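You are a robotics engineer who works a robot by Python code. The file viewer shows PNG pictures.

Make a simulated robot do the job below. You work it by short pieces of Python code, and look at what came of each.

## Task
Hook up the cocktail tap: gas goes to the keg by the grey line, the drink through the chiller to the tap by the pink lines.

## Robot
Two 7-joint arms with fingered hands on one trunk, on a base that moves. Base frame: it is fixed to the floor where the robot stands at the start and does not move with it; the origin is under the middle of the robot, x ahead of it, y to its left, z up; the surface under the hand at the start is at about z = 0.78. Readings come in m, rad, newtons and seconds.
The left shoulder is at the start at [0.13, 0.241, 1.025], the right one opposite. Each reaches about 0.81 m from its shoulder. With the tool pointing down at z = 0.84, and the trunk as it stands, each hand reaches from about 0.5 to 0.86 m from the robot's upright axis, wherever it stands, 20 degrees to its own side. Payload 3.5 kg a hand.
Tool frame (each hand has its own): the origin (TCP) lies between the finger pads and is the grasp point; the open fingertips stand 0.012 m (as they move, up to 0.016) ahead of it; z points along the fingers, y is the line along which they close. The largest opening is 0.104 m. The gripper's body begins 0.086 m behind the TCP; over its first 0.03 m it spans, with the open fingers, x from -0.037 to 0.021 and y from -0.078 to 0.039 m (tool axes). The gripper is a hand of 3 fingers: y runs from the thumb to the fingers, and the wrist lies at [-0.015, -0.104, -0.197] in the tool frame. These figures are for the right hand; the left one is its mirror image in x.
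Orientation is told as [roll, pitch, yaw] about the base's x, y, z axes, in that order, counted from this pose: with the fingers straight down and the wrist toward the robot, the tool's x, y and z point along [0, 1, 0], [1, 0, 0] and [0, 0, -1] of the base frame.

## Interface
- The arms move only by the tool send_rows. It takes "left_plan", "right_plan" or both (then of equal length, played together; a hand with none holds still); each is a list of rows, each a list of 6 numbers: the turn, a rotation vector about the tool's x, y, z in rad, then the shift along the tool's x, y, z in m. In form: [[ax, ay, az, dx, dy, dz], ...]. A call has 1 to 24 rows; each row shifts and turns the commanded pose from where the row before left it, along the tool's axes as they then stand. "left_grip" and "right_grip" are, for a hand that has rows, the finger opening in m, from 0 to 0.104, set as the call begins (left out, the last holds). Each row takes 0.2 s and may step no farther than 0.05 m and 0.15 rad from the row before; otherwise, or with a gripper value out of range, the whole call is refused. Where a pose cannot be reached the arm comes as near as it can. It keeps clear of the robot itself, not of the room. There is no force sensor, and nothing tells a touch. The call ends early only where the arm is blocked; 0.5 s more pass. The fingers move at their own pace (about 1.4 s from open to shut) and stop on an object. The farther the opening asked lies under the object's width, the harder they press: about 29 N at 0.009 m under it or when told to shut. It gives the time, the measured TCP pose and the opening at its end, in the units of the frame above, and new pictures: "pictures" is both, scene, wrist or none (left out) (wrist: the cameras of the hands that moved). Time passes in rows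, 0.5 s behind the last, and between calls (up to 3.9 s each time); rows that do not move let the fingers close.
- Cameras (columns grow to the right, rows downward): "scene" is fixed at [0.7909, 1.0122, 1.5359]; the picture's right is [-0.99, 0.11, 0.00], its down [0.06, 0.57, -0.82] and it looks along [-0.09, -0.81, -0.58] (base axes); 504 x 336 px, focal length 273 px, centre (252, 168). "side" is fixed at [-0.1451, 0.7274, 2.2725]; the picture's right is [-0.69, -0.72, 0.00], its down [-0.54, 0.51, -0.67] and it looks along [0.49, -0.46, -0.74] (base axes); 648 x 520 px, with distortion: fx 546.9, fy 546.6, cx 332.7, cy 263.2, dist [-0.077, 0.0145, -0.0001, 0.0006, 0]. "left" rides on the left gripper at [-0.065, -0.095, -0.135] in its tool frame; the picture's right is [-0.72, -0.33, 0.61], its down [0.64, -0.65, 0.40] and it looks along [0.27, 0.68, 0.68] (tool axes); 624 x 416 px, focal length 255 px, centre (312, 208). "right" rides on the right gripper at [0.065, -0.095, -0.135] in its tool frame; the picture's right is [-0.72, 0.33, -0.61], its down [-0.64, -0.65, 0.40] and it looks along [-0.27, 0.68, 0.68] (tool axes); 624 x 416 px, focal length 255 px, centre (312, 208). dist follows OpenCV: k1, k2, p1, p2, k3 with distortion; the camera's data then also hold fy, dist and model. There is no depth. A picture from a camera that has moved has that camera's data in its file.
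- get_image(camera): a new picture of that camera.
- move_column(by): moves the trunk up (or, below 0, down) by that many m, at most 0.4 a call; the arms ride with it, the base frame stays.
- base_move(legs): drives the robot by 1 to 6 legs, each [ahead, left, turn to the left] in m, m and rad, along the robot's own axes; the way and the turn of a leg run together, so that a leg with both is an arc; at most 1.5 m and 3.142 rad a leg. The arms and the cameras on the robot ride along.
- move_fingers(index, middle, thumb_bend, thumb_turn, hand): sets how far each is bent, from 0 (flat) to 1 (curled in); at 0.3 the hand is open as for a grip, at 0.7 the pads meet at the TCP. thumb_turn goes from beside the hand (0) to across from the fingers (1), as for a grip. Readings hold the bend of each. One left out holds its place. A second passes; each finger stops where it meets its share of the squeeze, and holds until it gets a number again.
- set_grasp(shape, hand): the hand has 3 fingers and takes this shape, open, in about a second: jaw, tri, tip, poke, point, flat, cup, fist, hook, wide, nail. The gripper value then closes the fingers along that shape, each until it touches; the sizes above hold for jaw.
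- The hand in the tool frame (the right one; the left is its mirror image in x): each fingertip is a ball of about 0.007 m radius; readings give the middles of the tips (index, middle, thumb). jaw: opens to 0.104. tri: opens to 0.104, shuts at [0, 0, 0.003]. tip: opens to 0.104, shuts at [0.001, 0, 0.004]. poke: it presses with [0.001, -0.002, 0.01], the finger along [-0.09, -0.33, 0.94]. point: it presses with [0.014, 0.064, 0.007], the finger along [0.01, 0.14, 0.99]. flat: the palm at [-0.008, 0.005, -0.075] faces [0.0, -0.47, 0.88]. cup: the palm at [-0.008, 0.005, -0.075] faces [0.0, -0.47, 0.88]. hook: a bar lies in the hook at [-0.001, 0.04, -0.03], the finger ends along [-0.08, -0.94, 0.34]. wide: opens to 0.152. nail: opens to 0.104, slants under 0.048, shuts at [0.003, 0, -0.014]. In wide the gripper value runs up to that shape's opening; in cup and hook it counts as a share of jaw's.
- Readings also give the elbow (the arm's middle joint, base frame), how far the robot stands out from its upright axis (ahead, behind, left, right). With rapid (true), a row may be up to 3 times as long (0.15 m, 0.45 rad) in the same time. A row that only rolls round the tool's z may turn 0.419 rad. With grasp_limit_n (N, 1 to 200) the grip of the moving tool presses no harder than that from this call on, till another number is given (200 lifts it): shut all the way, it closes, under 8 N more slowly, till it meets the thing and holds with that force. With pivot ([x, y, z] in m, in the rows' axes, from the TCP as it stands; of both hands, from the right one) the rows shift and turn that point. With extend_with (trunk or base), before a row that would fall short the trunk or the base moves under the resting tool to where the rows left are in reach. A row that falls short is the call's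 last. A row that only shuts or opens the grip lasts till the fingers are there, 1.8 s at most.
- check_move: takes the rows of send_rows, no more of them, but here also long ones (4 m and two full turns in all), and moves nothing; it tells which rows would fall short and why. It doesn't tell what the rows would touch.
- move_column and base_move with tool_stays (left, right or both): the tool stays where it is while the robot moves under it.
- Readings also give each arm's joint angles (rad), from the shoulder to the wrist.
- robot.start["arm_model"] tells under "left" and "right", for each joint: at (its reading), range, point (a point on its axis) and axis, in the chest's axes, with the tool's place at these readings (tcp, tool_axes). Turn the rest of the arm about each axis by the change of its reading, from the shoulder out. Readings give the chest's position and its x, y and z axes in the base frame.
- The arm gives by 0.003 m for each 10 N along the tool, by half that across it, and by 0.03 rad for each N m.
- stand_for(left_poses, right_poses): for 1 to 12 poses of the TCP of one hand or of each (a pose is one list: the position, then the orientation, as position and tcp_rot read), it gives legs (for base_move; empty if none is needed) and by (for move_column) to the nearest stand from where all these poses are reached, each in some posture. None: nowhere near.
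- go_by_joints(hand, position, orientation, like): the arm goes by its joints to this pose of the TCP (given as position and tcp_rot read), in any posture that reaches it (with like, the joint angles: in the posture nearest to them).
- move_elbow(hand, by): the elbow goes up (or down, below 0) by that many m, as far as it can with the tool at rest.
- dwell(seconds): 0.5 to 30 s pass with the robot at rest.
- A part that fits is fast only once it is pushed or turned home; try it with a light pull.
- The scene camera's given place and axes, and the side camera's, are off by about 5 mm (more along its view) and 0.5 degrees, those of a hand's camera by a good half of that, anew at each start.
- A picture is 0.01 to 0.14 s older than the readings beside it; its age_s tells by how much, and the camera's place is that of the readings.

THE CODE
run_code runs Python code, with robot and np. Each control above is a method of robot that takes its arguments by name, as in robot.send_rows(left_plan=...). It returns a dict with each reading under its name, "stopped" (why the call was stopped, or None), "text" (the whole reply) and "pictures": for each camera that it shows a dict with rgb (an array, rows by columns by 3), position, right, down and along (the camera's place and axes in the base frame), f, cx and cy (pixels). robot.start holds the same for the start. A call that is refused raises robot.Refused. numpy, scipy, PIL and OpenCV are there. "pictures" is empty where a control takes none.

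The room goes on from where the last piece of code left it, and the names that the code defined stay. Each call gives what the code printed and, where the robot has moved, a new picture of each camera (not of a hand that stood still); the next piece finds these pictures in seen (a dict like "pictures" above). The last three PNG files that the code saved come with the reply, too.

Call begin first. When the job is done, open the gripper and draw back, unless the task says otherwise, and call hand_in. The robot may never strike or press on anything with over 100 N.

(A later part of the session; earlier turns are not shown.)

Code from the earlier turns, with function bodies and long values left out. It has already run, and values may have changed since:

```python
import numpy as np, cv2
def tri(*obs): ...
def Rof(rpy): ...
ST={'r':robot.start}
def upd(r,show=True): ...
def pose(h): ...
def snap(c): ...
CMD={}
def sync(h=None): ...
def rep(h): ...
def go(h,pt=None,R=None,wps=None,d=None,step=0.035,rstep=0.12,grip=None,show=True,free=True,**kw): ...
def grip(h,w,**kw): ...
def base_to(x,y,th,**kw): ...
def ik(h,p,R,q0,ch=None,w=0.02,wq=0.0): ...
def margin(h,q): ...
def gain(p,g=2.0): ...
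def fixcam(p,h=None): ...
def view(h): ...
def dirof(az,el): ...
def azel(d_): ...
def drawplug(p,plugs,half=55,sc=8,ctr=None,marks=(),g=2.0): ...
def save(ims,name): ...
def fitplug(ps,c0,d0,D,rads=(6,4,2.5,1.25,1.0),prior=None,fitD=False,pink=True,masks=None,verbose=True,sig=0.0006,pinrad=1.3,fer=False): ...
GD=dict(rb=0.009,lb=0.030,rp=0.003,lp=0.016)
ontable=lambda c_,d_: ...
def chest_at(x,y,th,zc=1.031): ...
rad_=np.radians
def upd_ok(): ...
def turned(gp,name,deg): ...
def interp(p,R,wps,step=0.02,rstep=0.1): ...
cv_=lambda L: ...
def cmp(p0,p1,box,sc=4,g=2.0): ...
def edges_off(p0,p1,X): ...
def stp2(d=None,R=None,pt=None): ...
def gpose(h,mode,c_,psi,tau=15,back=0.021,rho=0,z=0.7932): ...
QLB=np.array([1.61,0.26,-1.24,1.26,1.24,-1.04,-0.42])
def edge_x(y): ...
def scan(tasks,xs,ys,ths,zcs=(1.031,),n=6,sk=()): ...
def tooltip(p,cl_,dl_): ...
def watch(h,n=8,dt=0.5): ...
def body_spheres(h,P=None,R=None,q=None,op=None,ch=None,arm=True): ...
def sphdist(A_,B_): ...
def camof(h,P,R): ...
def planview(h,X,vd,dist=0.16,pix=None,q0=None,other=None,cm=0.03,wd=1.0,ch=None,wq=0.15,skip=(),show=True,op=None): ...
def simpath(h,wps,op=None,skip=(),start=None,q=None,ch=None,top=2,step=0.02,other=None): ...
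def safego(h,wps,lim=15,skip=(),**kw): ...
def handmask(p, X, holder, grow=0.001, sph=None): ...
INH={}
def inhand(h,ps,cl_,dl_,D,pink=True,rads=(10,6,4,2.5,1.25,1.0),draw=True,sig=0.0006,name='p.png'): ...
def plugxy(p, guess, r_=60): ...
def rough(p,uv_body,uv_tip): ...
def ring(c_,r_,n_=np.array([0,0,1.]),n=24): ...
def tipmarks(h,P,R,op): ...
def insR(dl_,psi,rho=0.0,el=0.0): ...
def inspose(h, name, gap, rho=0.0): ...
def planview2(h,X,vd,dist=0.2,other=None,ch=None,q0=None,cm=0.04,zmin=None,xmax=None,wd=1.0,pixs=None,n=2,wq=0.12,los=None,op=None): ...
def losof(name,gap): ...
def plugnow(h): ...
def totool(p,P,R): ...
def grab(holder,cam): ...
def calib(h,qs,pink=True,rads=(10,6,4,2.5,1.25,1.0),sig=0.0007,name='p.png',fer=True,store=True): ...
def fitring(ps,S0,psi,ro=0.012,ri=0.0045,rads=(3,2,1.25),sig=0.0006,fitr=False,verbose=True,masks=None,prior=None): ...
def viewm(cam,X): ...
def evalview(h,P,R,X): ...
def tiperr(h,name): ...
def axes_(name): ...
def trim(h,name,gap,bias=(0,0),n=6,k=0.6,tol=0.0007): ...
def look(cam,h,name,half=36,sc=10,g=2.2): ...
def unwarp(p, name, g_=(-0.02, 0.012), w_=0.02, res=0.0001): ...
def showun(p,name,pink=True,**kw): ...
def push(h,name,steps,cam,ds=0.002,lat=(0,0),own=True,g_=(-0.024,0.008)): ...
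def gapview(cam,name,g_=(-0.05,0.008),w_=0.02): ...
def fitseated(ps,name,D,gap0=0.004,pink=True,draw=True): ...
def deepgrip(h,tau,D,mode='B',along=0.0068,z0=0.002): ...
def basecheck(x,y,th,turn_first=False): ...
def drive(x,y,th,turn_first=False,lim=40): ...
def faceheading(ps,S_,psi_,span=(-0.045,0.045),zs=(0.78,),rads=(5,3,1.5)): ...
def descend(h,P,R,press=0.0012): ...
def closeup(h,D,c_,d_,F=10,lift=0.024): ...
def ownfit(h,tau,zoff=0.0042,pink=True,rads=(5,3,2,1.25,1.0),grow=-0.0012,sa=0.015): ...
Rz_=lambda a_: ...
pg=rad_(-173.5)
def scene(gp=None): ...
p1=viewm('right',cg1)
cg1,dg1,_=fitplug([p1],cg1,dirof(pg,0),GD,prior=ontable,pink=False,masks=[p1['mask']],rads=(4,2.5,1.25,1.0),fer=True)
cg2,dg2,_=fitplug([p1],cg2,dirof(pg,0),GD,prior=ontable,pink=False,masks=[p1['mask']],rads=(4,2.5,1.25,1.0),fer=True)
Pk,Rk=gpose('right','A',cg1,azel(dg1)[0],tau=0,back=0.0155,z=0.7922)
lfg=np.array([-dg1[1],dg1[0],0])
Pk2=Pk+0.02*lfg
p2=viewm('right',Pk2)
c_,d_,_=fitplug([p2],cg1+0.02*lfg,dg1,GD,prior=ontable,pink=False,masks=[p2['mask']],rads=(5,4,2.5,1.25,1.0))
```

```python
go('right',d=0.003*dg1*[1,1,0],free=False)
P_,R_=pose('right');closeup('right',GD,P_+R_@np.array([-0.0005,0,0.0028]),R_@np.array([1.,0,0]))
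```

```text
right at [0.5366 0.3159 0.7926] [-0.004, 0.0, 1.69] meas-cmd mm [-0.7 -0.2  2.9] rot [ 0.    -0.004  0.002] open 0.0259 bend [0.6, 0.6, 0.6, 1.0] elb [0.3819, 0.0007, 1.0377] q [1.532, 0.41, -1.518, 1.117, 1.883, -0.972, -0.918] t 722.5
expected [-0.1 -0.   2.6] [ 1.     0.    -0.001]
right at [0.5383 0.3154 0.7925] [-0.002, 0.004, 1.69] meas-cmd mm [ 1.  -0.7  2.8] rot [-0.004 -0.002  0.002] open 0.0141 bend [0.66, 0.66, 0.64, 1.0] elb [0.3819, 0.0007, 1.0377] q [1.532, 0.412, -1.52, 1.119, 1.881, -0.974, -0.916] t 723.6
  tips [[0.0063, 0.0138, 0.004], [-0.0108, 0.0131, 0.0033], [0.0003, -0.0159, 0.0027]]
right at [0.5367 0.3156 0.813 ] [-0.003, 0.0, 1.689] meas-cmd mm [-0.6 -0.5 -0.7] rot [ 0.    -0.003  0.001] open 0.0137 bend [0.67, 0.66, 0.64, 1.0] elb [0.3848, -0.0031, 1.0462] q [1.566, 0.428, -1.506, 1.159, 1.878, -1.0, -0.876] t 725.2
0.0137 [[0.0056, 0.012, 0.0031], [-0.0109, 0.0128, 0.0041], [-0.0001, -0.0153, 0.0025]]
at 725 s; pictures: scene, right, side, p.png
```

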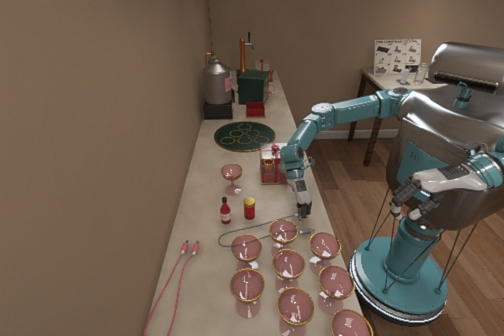

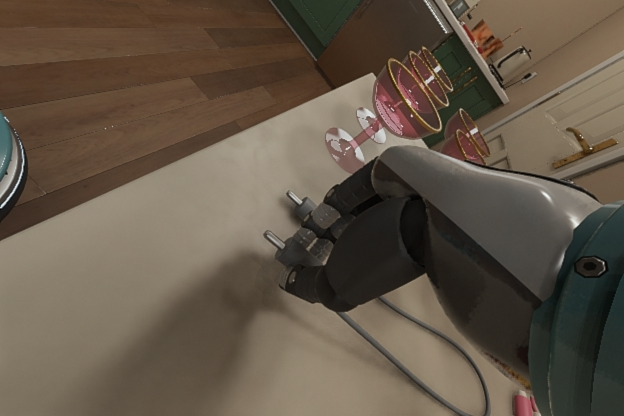

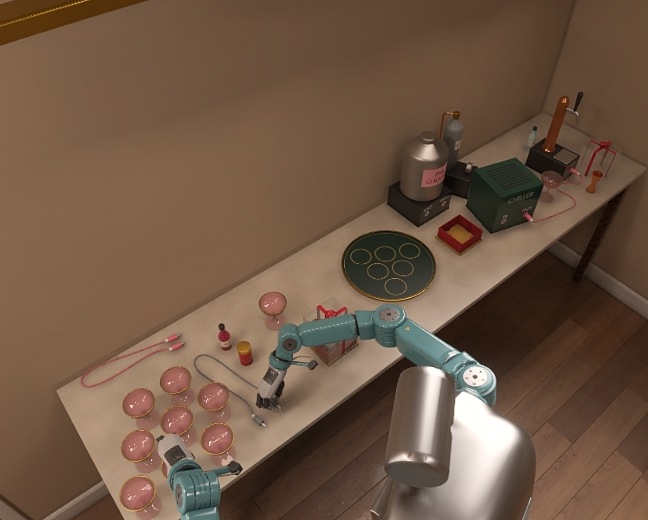

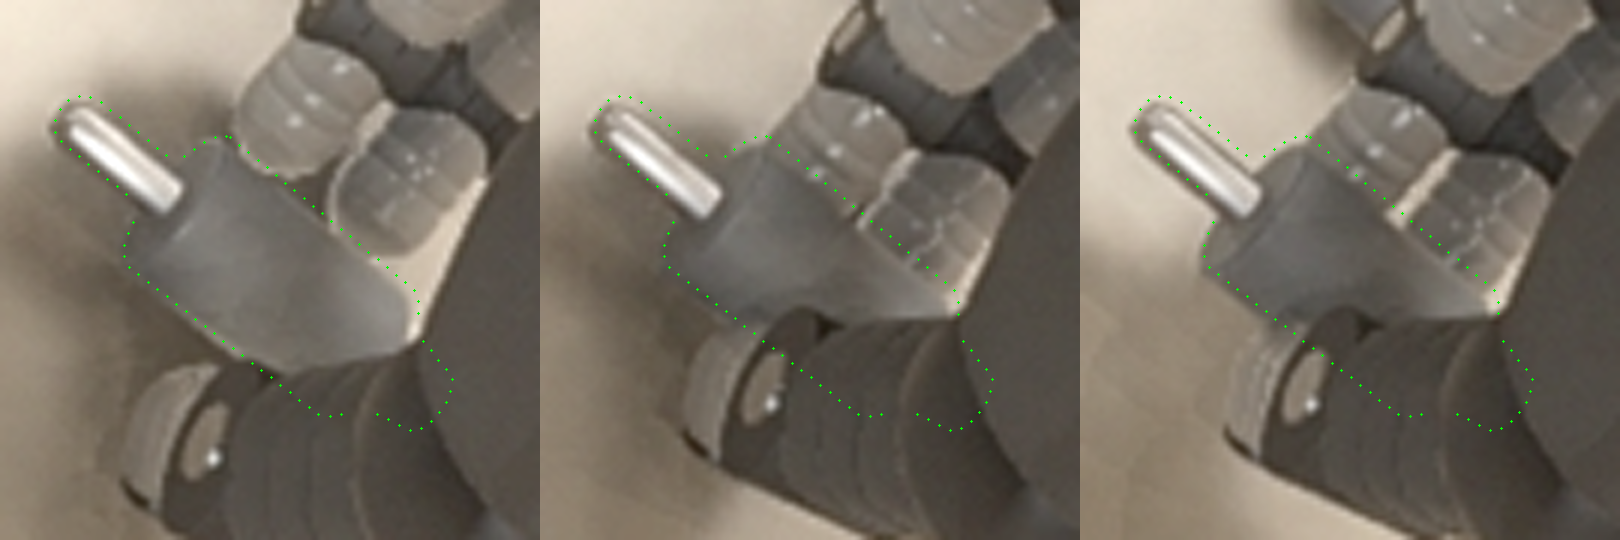

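```python
im0=ownfit('right',0,zoff=0.0034,pink=False);REF={'right':INH['right']}
Rc_=CMD['right'][1];ims=[]
for P_ in ([0.55,0.31,0.95],[0.54,0.29,1.08],[0.52,0.27,1.18]):
    if not safego('right',[(np.array(P_),Rc_)],step=0.015,skip=('table',)): break
    ims.append(cv2.resize(gain(view('left'),1.3)[100:300,384:624],None,fx=2.2,fy=2.2,interpolation=cv2.INTER_CUBIC))
save(ims,'p.png');save(im0,'o.png')
```

```text
plug c [-0.0004 -0.0009  0.0034] az/el deg [1.2 0.3] n [(42, 29)] med px 0.13  
in hand c [-0.4 -0.9  3.4] d [1.    0.02  0.005] tip [30.6 -0.2  3.6]
 seg 0 ikerr 0.0000 margin 0.77 q [ 1.79  0.43 -1.42  1.13  1.95 -1.24 -0.79] [(67.5, 'glasses', 'middle'), (90.2, 'gift', 'forearm'), (141.7, 'jar', 'middle')] other 302
right at [0.5498 0.3109 0.9506] [-0.003, 0.0, 1.689] meas-cmd mm [-0.2  0.9  0.6] rot [ 0.    -0.002  0.001] open 0.0137 bend [0.67, 0.66, 0.64, 1.0] elb [0.3916, -0.0017, 1.1144] q [1.808, 0.433, -1.452, 1.141, 1.976, -1.216, -0.785] t 727.7
 seg 0 ikerr 0.0000 margin 0.56 q [ 2.02  0.42 -1.37  1.05  2.05 -1.45 -0.72] [(118.2, 'glasses', 'middle'), (166.1, 'jar', 'middle'), (190.4, 'gift', 'elbow')] other 294
right at [0.5415 0.2914 1.0803] [-0.003, 0.0, 1.689] meas-cmd mm [1.5 1.4 0.3] rot [ 0.    -0.002  0.001] open 0.0115 bend [0.67, 0.66, 0.66, 1.0] elb [0.386, 0.003, 1.1791] q [2.021, 0.412, -1.37, 1.035, 2.053, -1.454, -0.733] t 729.8
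 seg 0 ikerr 0.0000 margin 0.36 q [ 2.2   0.37 -1.31  0.89  2.11 -1.65 -0.7 ] [(233.0, 'gift', 'elbow'), (233.9, 'glasses', 'middle')] other 295
right at [0.5187 0.2707 1.1773] [-0.003, 0.0, 1.689] meas-cmd mm [-1.3  0.7 -2.7] rot [ 0.    -0.002  0.001] open 0.0114 bend [0.66, 0.66, 0.66, 1.0] elb [0.366, 0.0137, 1.2277] q [2.187, 0.375, -1.306, 0.906, 2.098, -1.644, -0.693] t 731.7
at 732 s; pictures: scene, right, side, p.png, o.png
```

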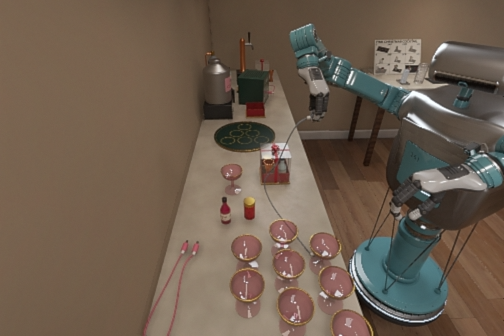

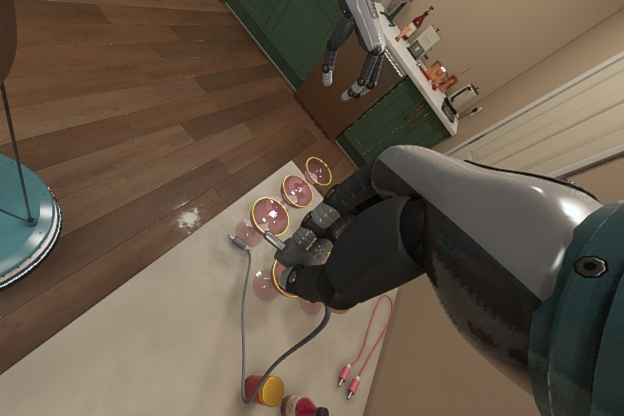

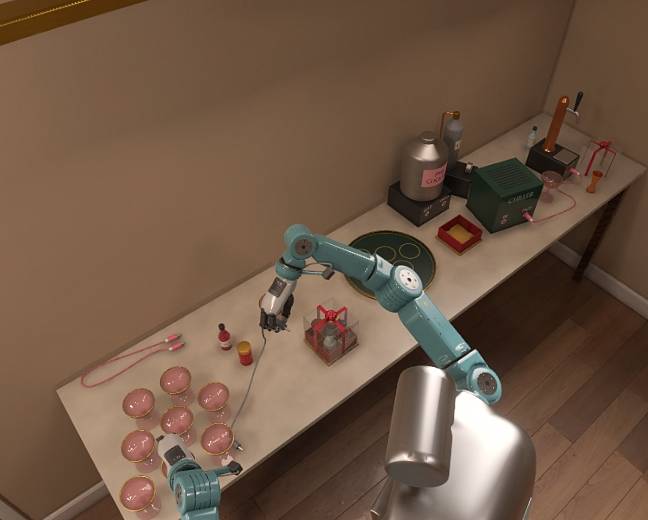

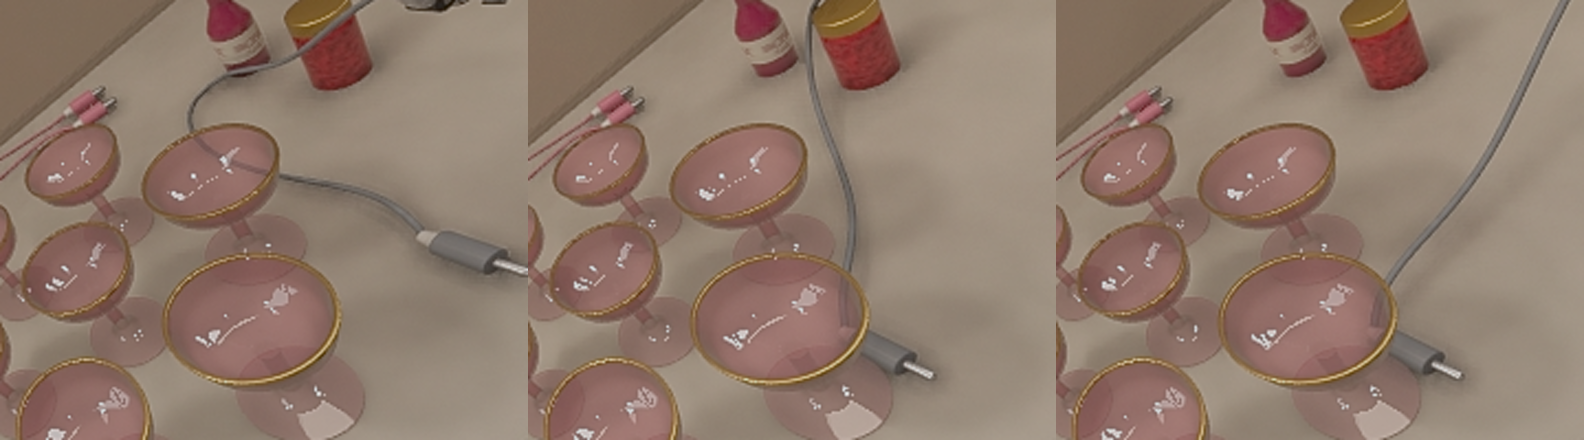

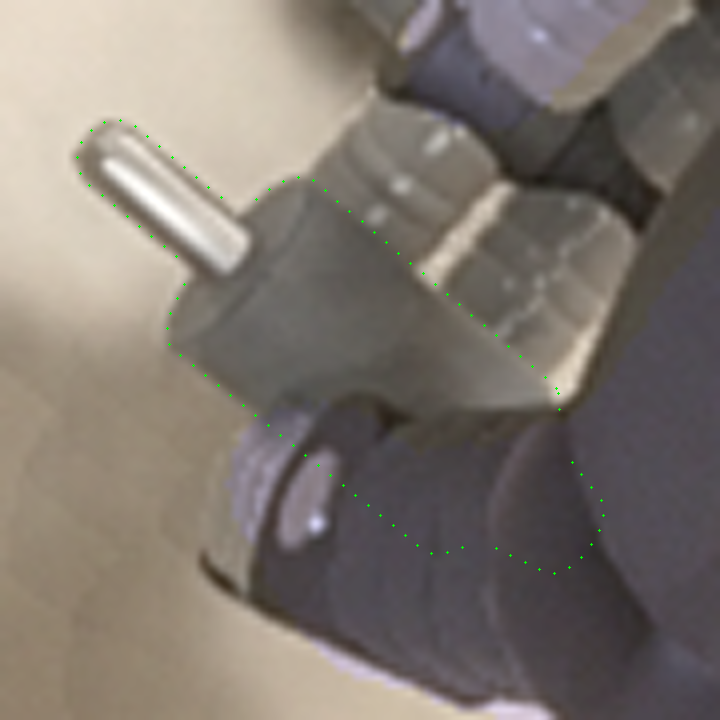

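```python
def inh(h,half=45,sc=6):
    p_=view(h);return drawplug(p_,[(*tooltip(p_,*INH[h][:2]),INH[h][2])],half=half,sc=sc,g=1.8)
i0=inh('right')
R1=Rof([0,0,0.6]);R2=Rof([0,-0.1,-0.3])
safego('right',[(np.array([0.52,0.20,1.17]),R1)],step=0.012,rstep=0.08);pa_=view('left')
safego('right',[(np.array([0.53,0.13,1.17]),R2)],step=0.012,rstep=0.08);pb_=view('left')
save([gain(pa_,1.3),gain(pb_,1.3)],'p.png');save([i0,inh('right')],'o.png')
```

```text
seg 0 ikerr 0.0001 margin 0.42 q [ 2.35  0.73 -1.5   1.59  1.67 -1.45  0.57] [(260.3, 'gift', 'thumb'), (319.4, 'glasses', 'middle'), (335.6, 'glass2', 'middle')] other 315
right at [0.5216 0.199  1.1704] [0.003, 0.007, 0.602] meas-cmd mm [ 1.6 -1.   0.4] rot [-0.001  0.007  0.002] open 0.0115 bend [0.66, 0.66, 0.66, 1.0] elb [0.3263, -0.097, 1.2551] q [2.429, 0.724, -1.606, 1.569, 1.738, -1.4, 0.545] t 736.7
 seg 0 ikerr 0.0000 margin 0.26 q [ 2.56  0.71 -1.76  1.72  1.44 -1.75  1.42] [(229.9, 'gift', 'middle'), (325.7, 'glass2', 'index')] other 346
right at [0.5307 0.1299 1.1706] [-0.001, -0.103, -0.305] meas-cmd mm [ 0.7 -0.1  0.6] rot [-0.002 -0.003 -0.005] open 0.0112 bend [0.66, 0.66, 0.66, 1.0] elb [0.3072, -0.098, 1.2808] q [2.604, 0.698, -1.813, 1.721, 1.464, -1.717, 1.428] t 740.4
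at 741 s; pictures: scene, right, side, p.png, o.png
```

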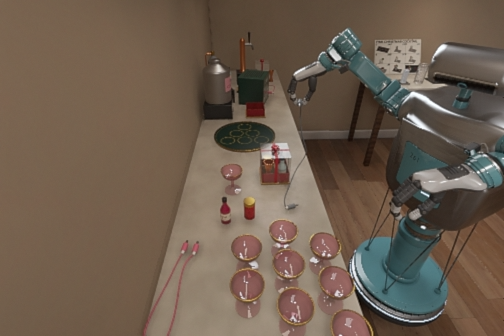

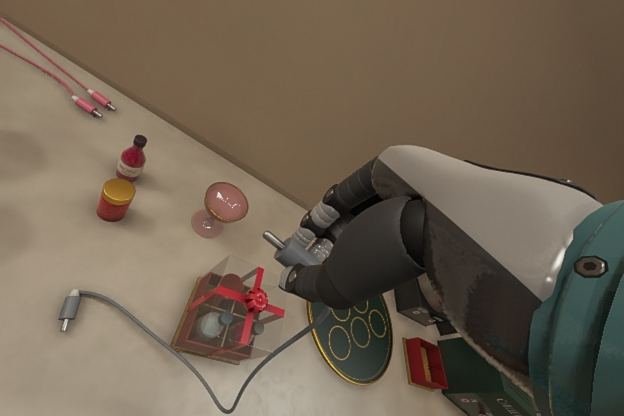

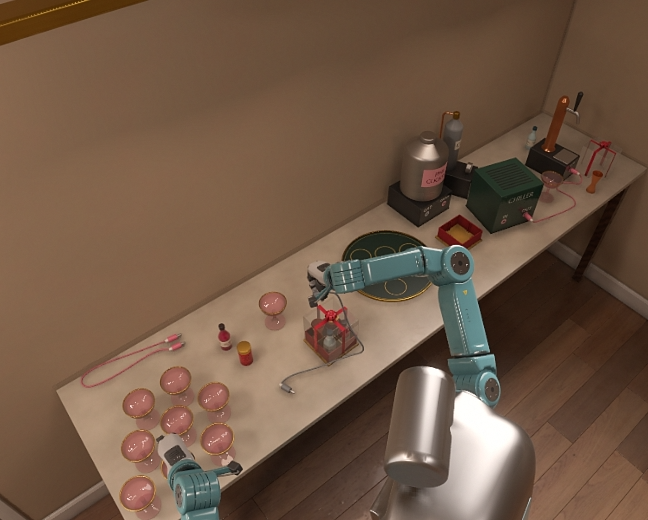

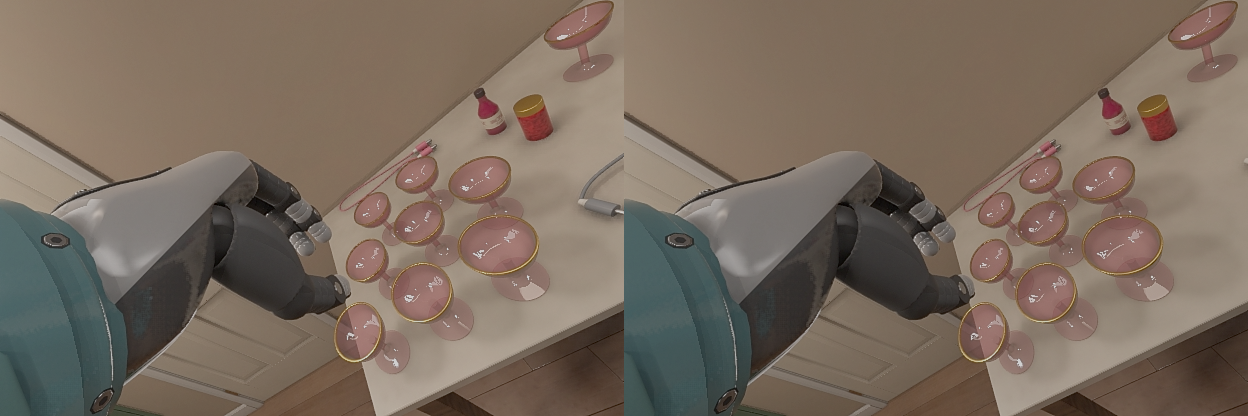

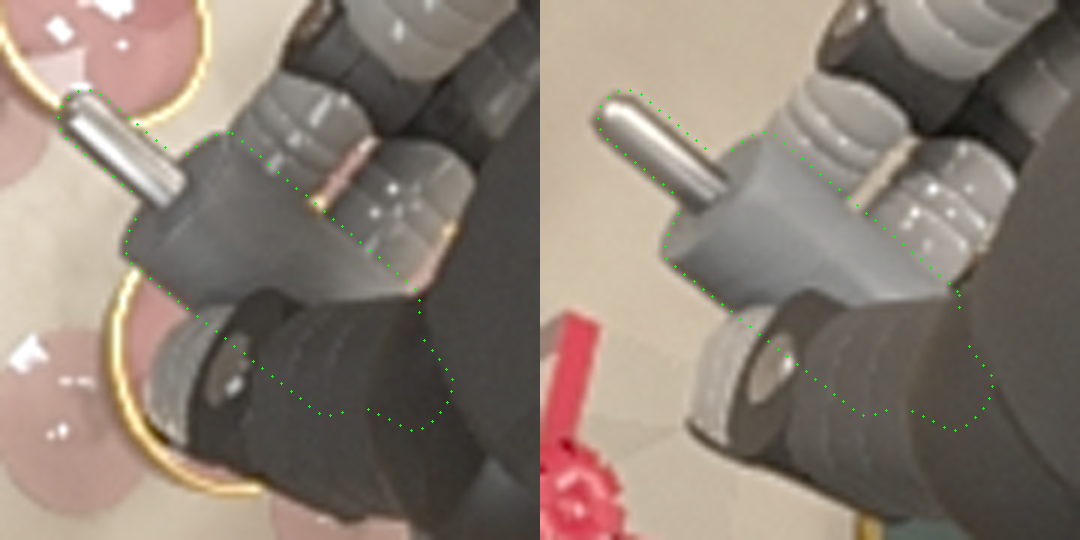

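```python
ims=[]
for dz,P_ in ((0.12,[0.55,0.19]),(0.12,[0.57,0.25]),(0.12,[0.575,0.27])):
    upd(robot.move_column(by=dz),False);sync();rep('right')
    safego('right',[(np.r_[P_,CMD['right'][0][2]],CMD['right'][1])],step=0.012)
    ims.append(cv2.resize(snap('scene')['rgb'][0:250,200:360],None,fx=3,fy=3,interpolation=cv2.INTER_CUBIC))
save(ims,'p.png');print(ST['r']['chest position'])
```

```text
right at [0.5308 0.1302 1.2895] [0.002, -0.1, -0.301] meas-cmd mm [0. 0. 0.] rot [0. 0. 0.] open 0.0112 bend [0.67, 0.66, 0.66, 1.0] elb [0.3279, -0.0689, 1.3252] q [1.997, 0.614, -1.192, 1.573, 1.031, -2.007, 1.229] t 745.2
 seg 0 ikerr 0.0000 margin 0.01 q [ 2.03  0.43 -1.28  1.36  1.02 -1.94  1.25] [(347.9, 'gift', 'middle'), (400.0, 'wall', 'index')] other 307
right at [0.5484 0.1911 1.2906] [0.002, -0.1, -0.301] meas-cmd mm [-1.6  1.1  1.1] rot [0. 0. 0.] open 0.0112 bend [0.67, 0.66, 0.66, 1.0] elb [0.3273, -0.0198, 1.3577] q [2.124, 0.442, -1.414, 1.358, 1.127, -1.864, 1.285] t 748.0
right at [0.5489 0.1902 1.4103] [0.002, -0.1, -0.301] meas-cmd mm [0. 0. 0.] rot [0. 0. 0.] open 0.0112 bend [0.67, 0.66, 0.66, 1.0] elb [0.3229, 0.0122, 1.4255] q [1.824, 0.311, -1.004, 1.225, 0.716, -2.005, 1.058] t 750.4
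 seg 0 ikerr 0.0001 margin 0.03 q [ 1.89  0.1  -1.08  0.88  0.69 -1.86  1.03] [(383.8, 'wall', 'index'), (477.7, 'gift', 'elbow')] other 268
right at [0.5693 0.2512 1.4117] [0.001, -0.1, -0.301] meas-cmd mm [-0.7  1.2  1.4] rot [-0.001  0.    -0.   ] open 0.0109 bend [0.67, 0.66, 0.66, 1.0] elb [0.3062, 0.0786, 1.4554] q [1.927, 0.098, -1.148, 0.86, 0.766, -1.838, 1.054] t 752.6
right at [0.5712 0.2495 1.5289] [0.003, -0.1, -0.301] meas-cmd mm [0. 0. 0.] rot [0. 0. 0.] open 0.0101 bend [0.66, 0.66, 0.66, 1.0] elb [0.2953, 0.1092, 1.5445] q [1.759, -0.037, -0.698, 0.777, 0.264, -1.881, 0.852] t 754.9
 seg 0 ikerr 0.0001 margin 0.17 q [ 1.81 -0.11 -0.71  0.6   0.27 -1.79  0.86] [(380.3, 'wall', 'index'), (607.1, 'gift', 'middle')] other 250
right at [0.5743 0.2712 1.5306] [0.003, -0.1, -0.301] meas-cmd mm [-0.7  1.2  1.7] rot [0. 0. 0.] open 0.0103 bend [0.66, 0.66, 0.66, 1.0] elb [0.2817, 0.1306, 1.5643] q [1.827, -0.127, -0.702, 0.569, 0.255, -1.78, 0.85] t 756.9
[-0.059, 0.2367, 1.4718]
at 757 s; pictures: scene, right, left, side, p.png
```

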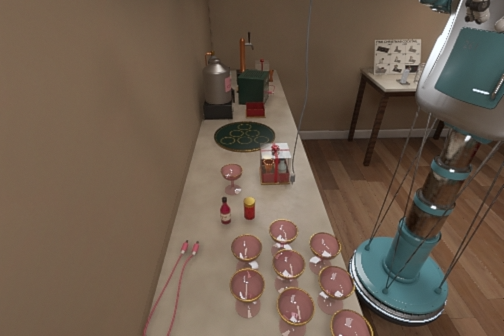

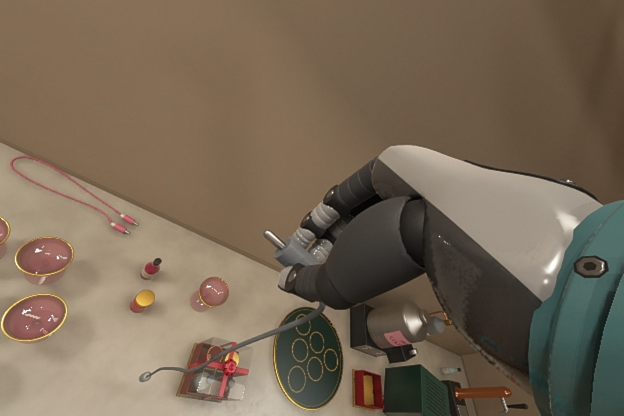

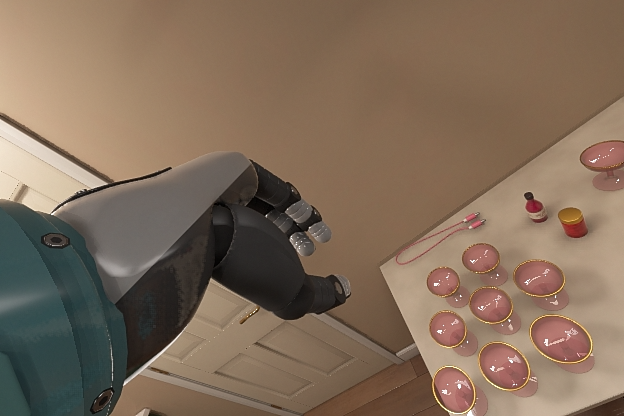

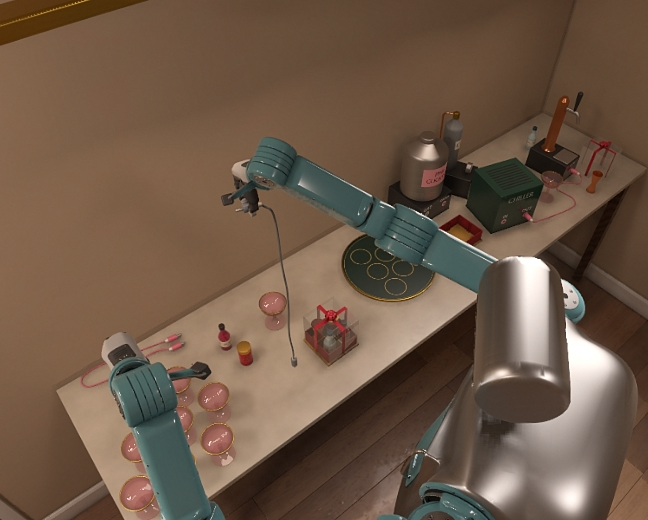

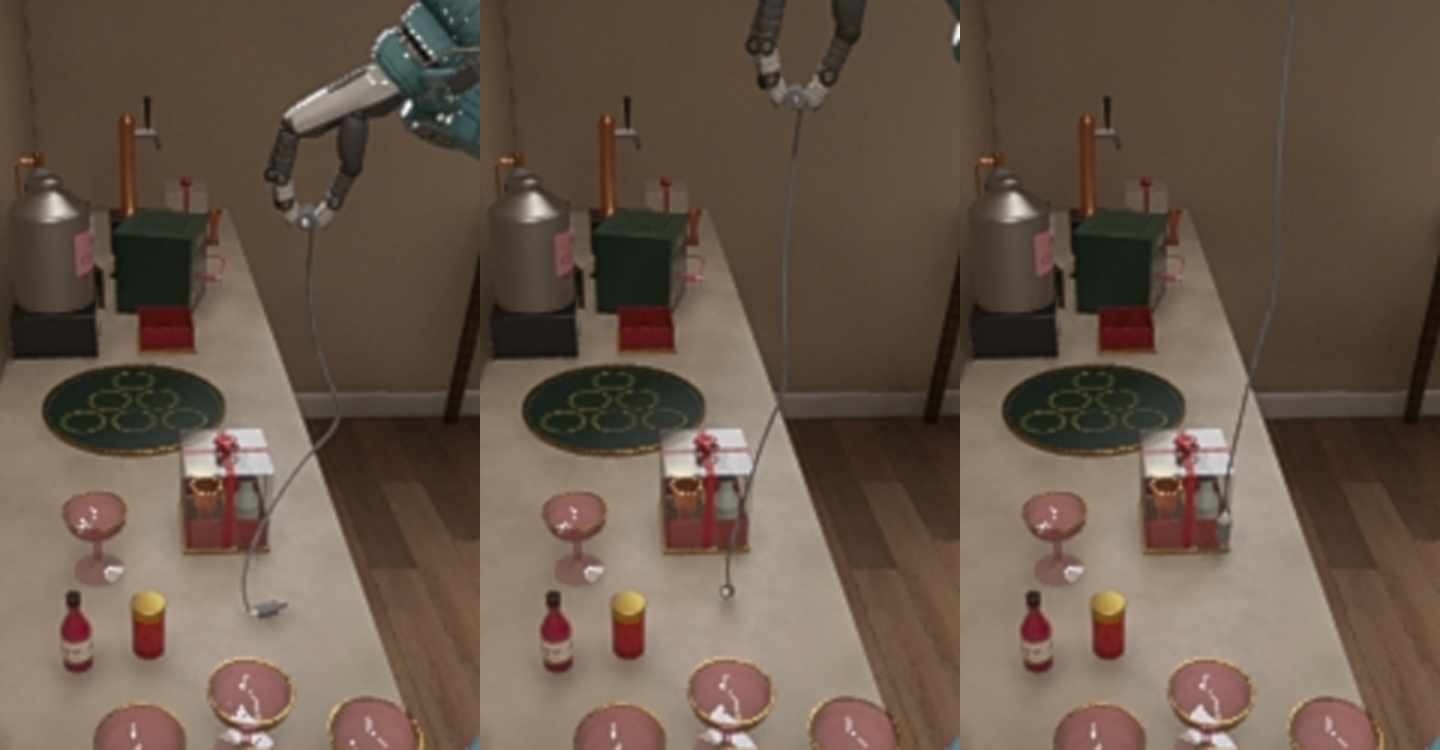

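```python
pr_=fixcam(seen['right'],'right');X_,res=tri((pr_,146,378),(seen['side'],294,362),(seen['scene'],288,177));print(X_,res)
def sc_crop(box=(240,130,340,230),s_=5): return cv2.resize(snap('scene')['rgb'][box[1]:box[3],box[0]:box[2]],None,fx=s_,fy=s_,interpolation=cv2.INTER_CUBIC)
dz=X_[2]-0.031-0.78;print(dz);ims=[]
go('right',d=[0,0,-(dz-0.012)],step=0.012);upd(robot.dwell(seconds=1.5),False);ims.append(sc_crop())
go('right',d=[-0.03,-0.008,-0.035],step=0.006);ims.append(sc_crop())
go('right',d=[-0.035,-0.012,-0.05],step=0.008);ims.append(sc_crop())
save(ims,'p.png')
```

```text
[0.5548 0.2109 0.906 ] [0.005, 0.0087, 0.0099]
0.09504804815384627
right at [0.5741 0.2709 1.4467] [0.003, -0.101, -0.301] meas-cmd mm [-0.7  0.5  0.3] rot [-0.    -0.001 -0.   ] open 0.0104 bend [0.67, 0.66, 0.66, 1.0] elb [0.3068, 0.0906, 1.5004] q [1.607, 0.038, -0.906, 0.956, 0.41, -1.834, 1.049] t 761.6
right at [0.5436 0.2632 1.4132] [0.002, -0.097, -0.3] meas-cmd mm [-1.   0.7  1.7] rot [0.    0.003 0.001] open 0.0106 bend [0.67, 0.66, 0.66, 1.0] elb [0.318, 0.0519, 1.4817] q [1.574, 0.188, -1.091, 1.248, 0.607, -1.895, 1.255] t 765.3
right at [0.5107 0.2514 1.3623] [0.002, -0.097, -0.3] meas-cmd mm [1.4 0.7 0.3] rot [0.    0.002 0.001] open 0.0106 bend [0.67, 0.66, 0.66, 1.0] elb [0.3225, 0.0169, 1.4586] q [1.513, 0.312, -1.208, 1.522, 0.693, -1.925, 1.452] t 767.6
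at 768 s; pictures: scene, right, side, p.png
```

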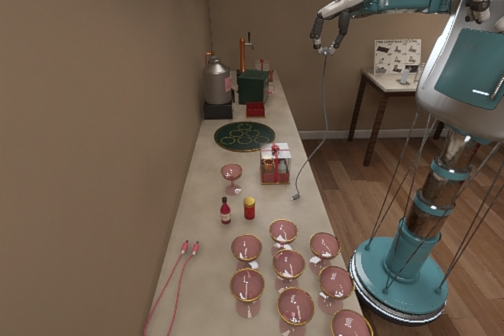

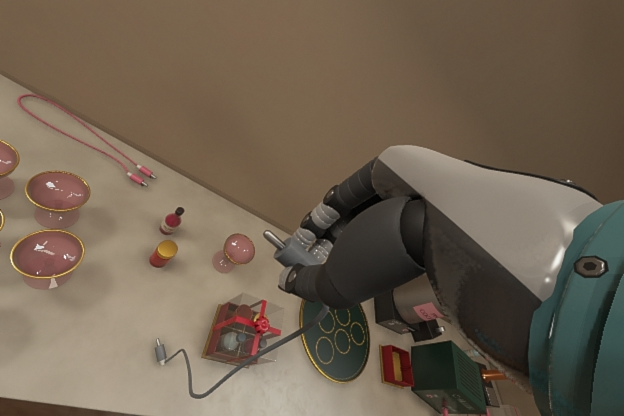

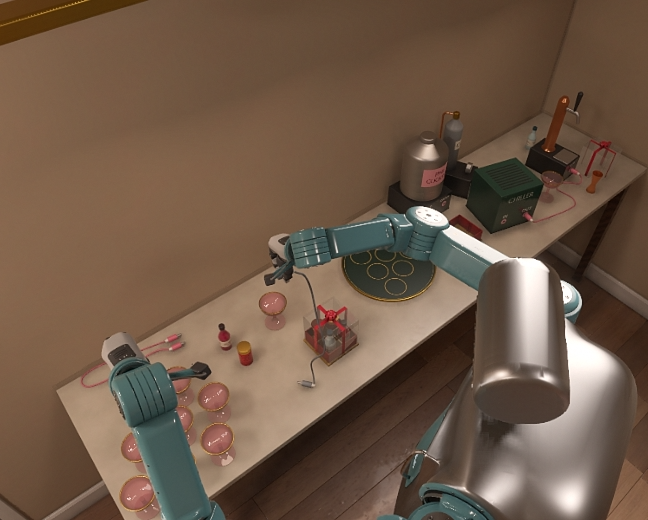

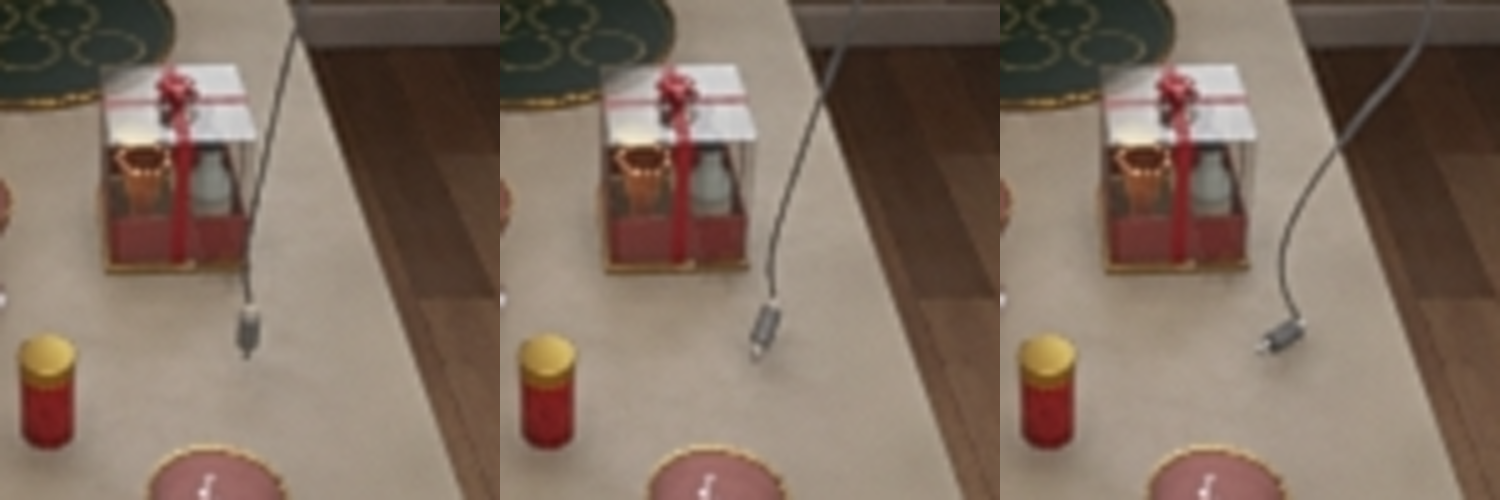

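```python
ims=[]
base_to(-0.14,0.19,0.245);ims.append(sc_crop((230,120,350,240),4))
upd(robot.move_column(by=-0.10),False);sync();ims.append(sc_crop((230,120,350,240),4))
base_to(-0.16,0.11,0.245)
upd(robot.move_column(by=-0.10),False);sync();ims.append(sc_crop((230,120,350,240),4));rep('right');rep('left')
save(ims,'p.png')
```

```text
t 771.6 stopped None base [-0.1379, 0.1945, 0.249] trunk [-0.563, 0.191]
  left [0.3533, 0.5969, 1.4811] [-0.005, -0.296, -0.051] open 0.0284 elb [0.0214, 0.66, 1.4264] q [1.299, 0.639, -0.445, 1.576, 0.951, -1.573, 0.192]
  right [0.4328, 0.211, 1.3627] [0.001, -0.096, -0.301] open 0.0105 elb [0.2465, -0.0233, 1.4598] q [1.513, 0.311, -1.206, 1.52, 0.695, -1.925, 1.452]
t 776.0 stopped None base [-0.1594, 0.1104, 0.251] trunk [-0.463, 0.291]
  left [0.3311, 0.5141, 1.382] [-0.006, -0.297, -0.05] open 0.0284 elb [0.0122, 0.5734, 1.3155] q [1.293, 0.618, -0.384, 1.616, 0.923, -1.625, 0.187]
  right [0.4104, 0.1275, 1.2633] [0.001, -0.098, -0.301] open 0.0105 elb [0.2314, -0.101, 1.3331] q [1.447, 0.284, -1.077, 1.564, 0.574, -2.011, 1.384]
right at [0.4098 0.1257 1.1645] [0.002, -0.098, -0.301] meas-cmd mm [0. 0. 0.] rot [0. 0. 0.] open 0.0105 bend [0.67, 0.66, 0.66, 1.0] elb [0.2521, -0.1126, 1.2493] q [1.559, 0.339, -1.175, 1.648, 0.698, -2.012, 1.496] t 778.0
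left at [0.3297 0.512  1.2824] [-0.006, -0.297, -0.051] meas-cmd mm [0. 0. 0.] rot [0. 0. 0.] open 0.0284 bend [0.59, 0.6, 0.58, 1.0] elb [0.0205, 0.5779, 1.2054] q [1.309, 0.628, -0.342, 1.696, 0.929, -1.674, 0.215] t 778.0
at 778 s; pictures: scene, right, left, side, p.png
```

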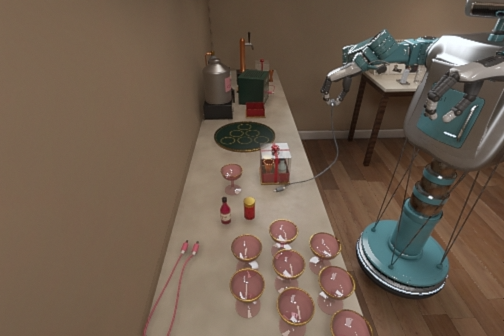

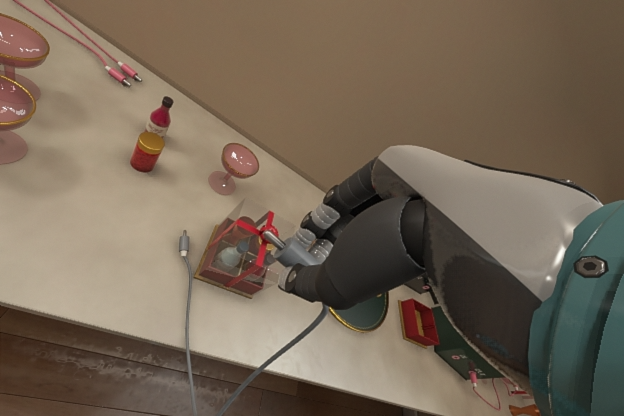

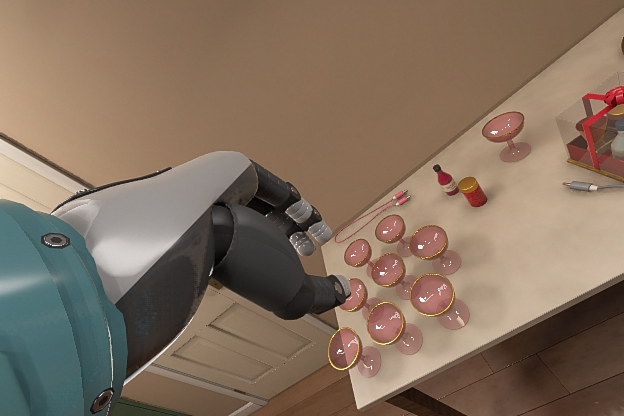

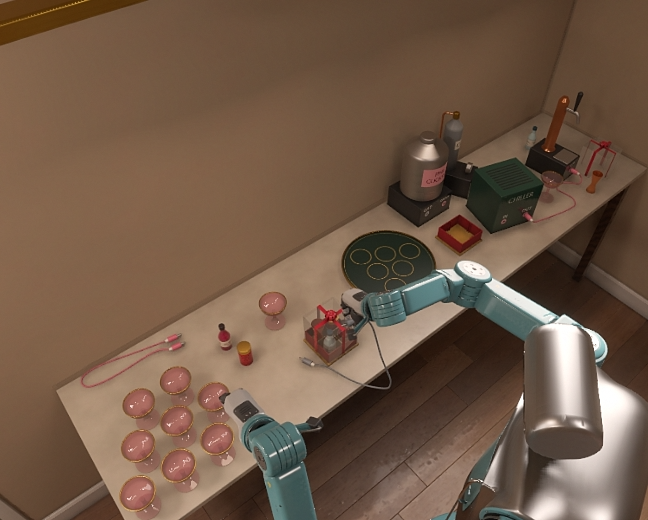

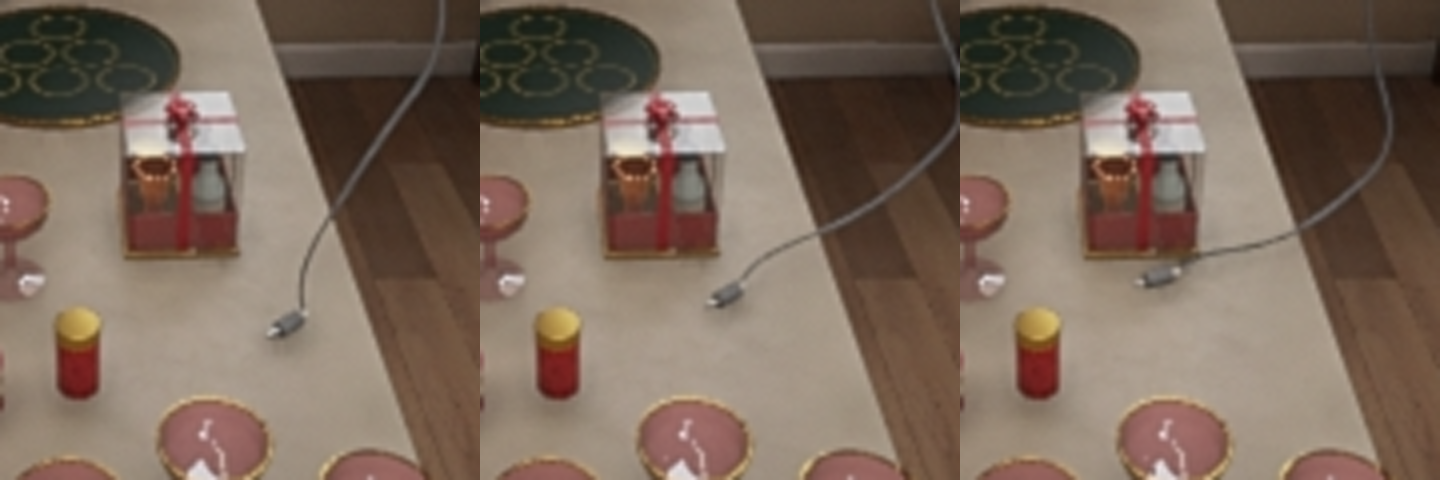

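```python
safego('right',[(np.array([0.43,0.21,1.16]),Rof([0,-0.45,-0.3]))],step=0.012,rstep=0.06)
upd(robot.dwell(seconds=1.0),False);pr_=view('right');save([gain(pr_,1.3)],'p.png')
Pb,Rb=gpose('left','B',[0.56,0.20,0.789],rad_(25),tau=0,back=0.0185,z=0.7922)
o=scan([('left',Pb,Rb,QLB),('left',Pb+[0,0,0.2],Rb,QLB),('right',*CMD['right'],np.array(ST['r']['right_joint angles']))],(-0.16,-0.1,-0.05),(0.05,0.15,0.25),(0,0.12,0.25),(1.1,1.17),n=6)
```

```text
seg 0 ikerr 0.0000 margin 0.01 q [ 1.62  0.07 -1.45  1.44  0.42 -1.93  1.63] [(261.4, 'gift', 'middle'), (364.5, 'table', 'thumb')] other 164
right at [0.431  0.2109 1.1589] [0.003, -0.448, -0.302] meas-cmd mm [ 1.   0.9 -1.1] rot [ 0.003  0.001 -0.001] open 0.0105 bend [0.67, 0.66, 0.66, 1.0] elb [0.2386, -0.0295, 1.2873] q [1.702, 0.073, -1.559, 1.435, 0.543, -1.885, 1.716] t 780.4
(0.3, (-0.05, 0.25, 0, 1.17), [[1.28, -0.03, -1.26, 0.7, 1.39, -0.86, -0.59], [1.64, 0.1, -1.29, 1.0, 1.52, -1.13, -0.29], [2.5, 0.19, -1.81, 2.04, 1.25, -1.71, 2.05]])
(0.27, (-0.1, 0.25, 0, 1.1), [[1.5, -0.05, -1.24, 0.64, 1.46, -0.96, -0.6], [1.87, -0.04, -1.24, 0.67, 1.63, -1.24, -0.45], [2.58, 0.22, -1.69, 1.83, 1.26, -1.74, 1.79]])
(0.27, (-0.05, 0.15, 0, 1.17), [[1.19, 0.26, -1.12, 0.98, 1.35, -0.95, -0.64], [1.59, 0.37, -1.22, 1.21, 1.56, -1.19, -0.36], [2.47, -0.13, -1.77, 1.69, 1.3, -1.72, 2.02]])
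(0.26, (-0.1, 0.15, 0, 1.1), [[1.42, 0.24, -1.14, 0.94, 1.43, -1.05, -0.62], [1.82, 0.26, -1.21, 0.96, 1.65, -1.3, -0.46], [2.57, -0.11, -1.68, 1.49, 1.28, -1.74, 1.77]])
(0.26, (-0.05, 0.15, 0.12, 1.17), [[1.28, 0.0, -1.19, 0.66, 1.47, -0.94, -0.83], [1.62, 0.14, -1.24, 0.97, 1.6, -1.19, -0.49], [2.52, -0.03, -1.84, 1.81, 1.36, -1.74, 2.1]])
(0.23, (-0.1, 0.15, 0.12, 1.1), [[1.51, -0.05, -1.18, 0.56, 1.54, -1.04, -0.83], [1.87, -0.03, -1.2, 0.6, 1.68, -1.31, -0.65], [2.62, 0.02, -1.75, 1.62, 1.34, -1.78, 1.85]])
at 782 s; pictures: scene, right, side, p.png
```

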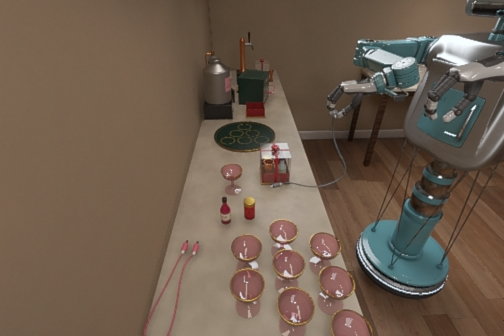

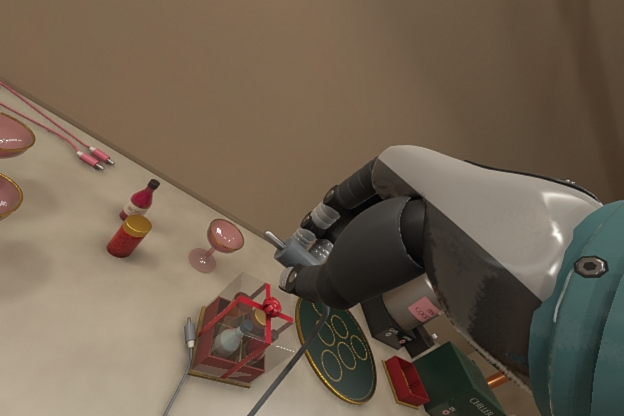

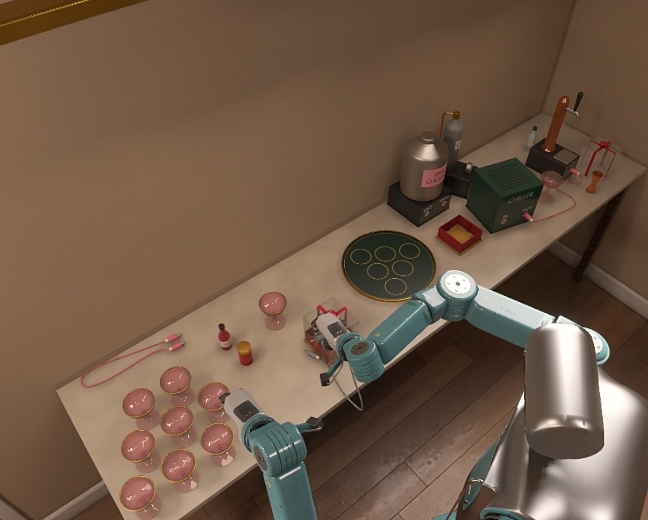

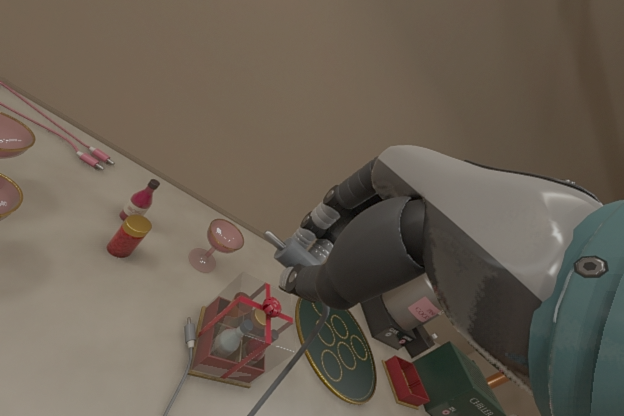

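```python
save(inh('right'),'o.png')
H_=np.array([0.48,0.22,0.98])
def hangR(h,mode,phi,tau):
    # pin straight down, fingers pointing along azimuth phi
    sg=1 if (h=='left')==(mode=='B') else -1
    z_=dirof(phi,-tau);dn=np.array([0,0,-1.]);x_=dn-z_*(dn@z_);x_=sg*x_/np.linalg.norm(x_);return np.c_[x_,np.cross(z_,x_),z_]
for zc in(1.42,1.5):
  for bs in [(-0.10,0.20,0.1),(-0.05,0.20,0.1),(-0.05,0.15,0.0)]:
    ch=chest_at(*bs,zc);o=[]
    for phi_ in(-70,-50,-30):
        q,e_,pts=ik('left',H_,hangR('left','B',rad_(phi_),0),np.array([1.0,0.4,-0.8,1.4,0.2,-0.8,2.0]),ch);o.append((phi_,round(e_,3),np.round(q,1).tolist(),round(margin('left',q).min(),2)))
    q,e_,pts=ik('right',H_+[0.02,0.06,0.625],Rof([0,-0.5,-0.3]),np.array([1.8,0.1,-1.0,1.0,0.4,-1.7,1.0]),ch)
    print(zc,bs,'R',round(e_,3),np.round(q,1),round(margin('right',q).min(),2));print('    ',o)
```

```text
1.42 (-0.1, 0.2, 0.1) R 0.019 [ 2.2 -0.4 -1.6  0.3  1.  -1.4  1. ] 0.0
     [(-70, np.float64(0.041), [0.7, -0.1, -0.8, 0.2, 0.1, 0.7, 1.9], np.float64(0.16)), (-50, np.float64(0.026), [0.6, -0.3, 0.2, 0.2, -0.4, 0.7, 1.5], np.float64(0.09)), (-30, np.float64(0.094), [0.3, -0.3, -0.4, 1.0, -1.6, -0.4, 3.0], np.float64(0.0))]
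1.42 (-0.05, 0.2, 0.1) R 0.0 [ 2.3 -0.3 -1.5  0.6  1.  -1.6  1.1] 0.08
     [(-70, np.float64(0.007), [0.6, -0.1, -1.0, 0.2, 0.3, 0.8, 1.8], np.float64(0.17)), (-50, np.float64(0.0), [0.4, -0.2, -0.6, 0.5, 0.5, 0.7, 1.3], np.float64(0.23)), (-30, np.float64(0.084), [0.1, -0.2, -0.5, 1.1, -1.6, -0.5, 3.0], np.float64(0.0))]
1.42 (-0.05, 0.15, 0.0) R 0.049 [ 2.3 -0.4 -1.6  0.6  1.1 -1.5  1.2] 0.0
     [(-70, np.float64(0.0), [0.5, 0.2, -1.2, 0.6, 0.7, 0.8, 1.7], np.float64(0.56)), (-50, np.float64(0.0), [0.2, 0.0, -0.4, 0.8, 0.4, 0.6, 1.3], np.float64(0.41)), (-30, np.float64(0.074), [0.0, -0.2, -0.3, 1.3, -1.6, -0.4, 3.0], np.float64(0.0))]
1.5 (-0.1, 0.2, 0.1) R 0.0 [ 2.1 -0.3 -1.6  0.7  0.9 -1.6  1.2] 0.13
     [(-70, np.float64(0.105), [0.6, -0.1, -0.7, 0.2, 0.0, 0.6, 1.8], np.float64(0.16)), (-50, np.float64(0.092), [0.5, -0.3, 0.2, 0.2, -0.4, 0.6, 1.5], np.float64(0.1)), (-30, np.float64(0.145), [0.3, -0.3, -0.3, 0.8, -1.6, -0.4, 3.0], np.float64(0.0))]
1.5 (-0.05, 0.2, 0.1) R 0.0 [ 2.2 -0.2 -1.7  1.   1.1 -1.7  1.5] 0.24
     [(-70, np.float64(0.073), [0.6, -0.1, -1.0, 0.2, 0.4, 0.7, 1.7], np.float64(0.16)), (-50, np.float64(0.062), [0.5, -0.3, -0.1, 0.2, -0.2, 0.7, 1.4], np.float64(0.13)), (-30, np.float64(0.131), [0.2, -0.3, -0.4, 1.0, -1.6, -0.4, 3.0], np.float64(0.0))]
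1.5 (-0.05, 0.15, 0.0) R 0.024 [ 2.1 -0.4 -1.6  0.8  1.  -1.6  1.4] 0.0
     [(-70, np.float64(0.054), [0.5, 0.0, -0.6, 0.2, -0.0, 0.8, 1.9], np.float64(0.16)), (-50, np.float64(0.039), [0.4, -0.2, 0.1, 0.2, -0.4, 0.8, 1.6], np.float64(0.16)), (-30, np.float64(0.118), [0.1, -0.2, -0.2, 1.1, -1.6, -0.3, 3.0], np.float64(0.0))]
at 782 s; pictures: o.png
```

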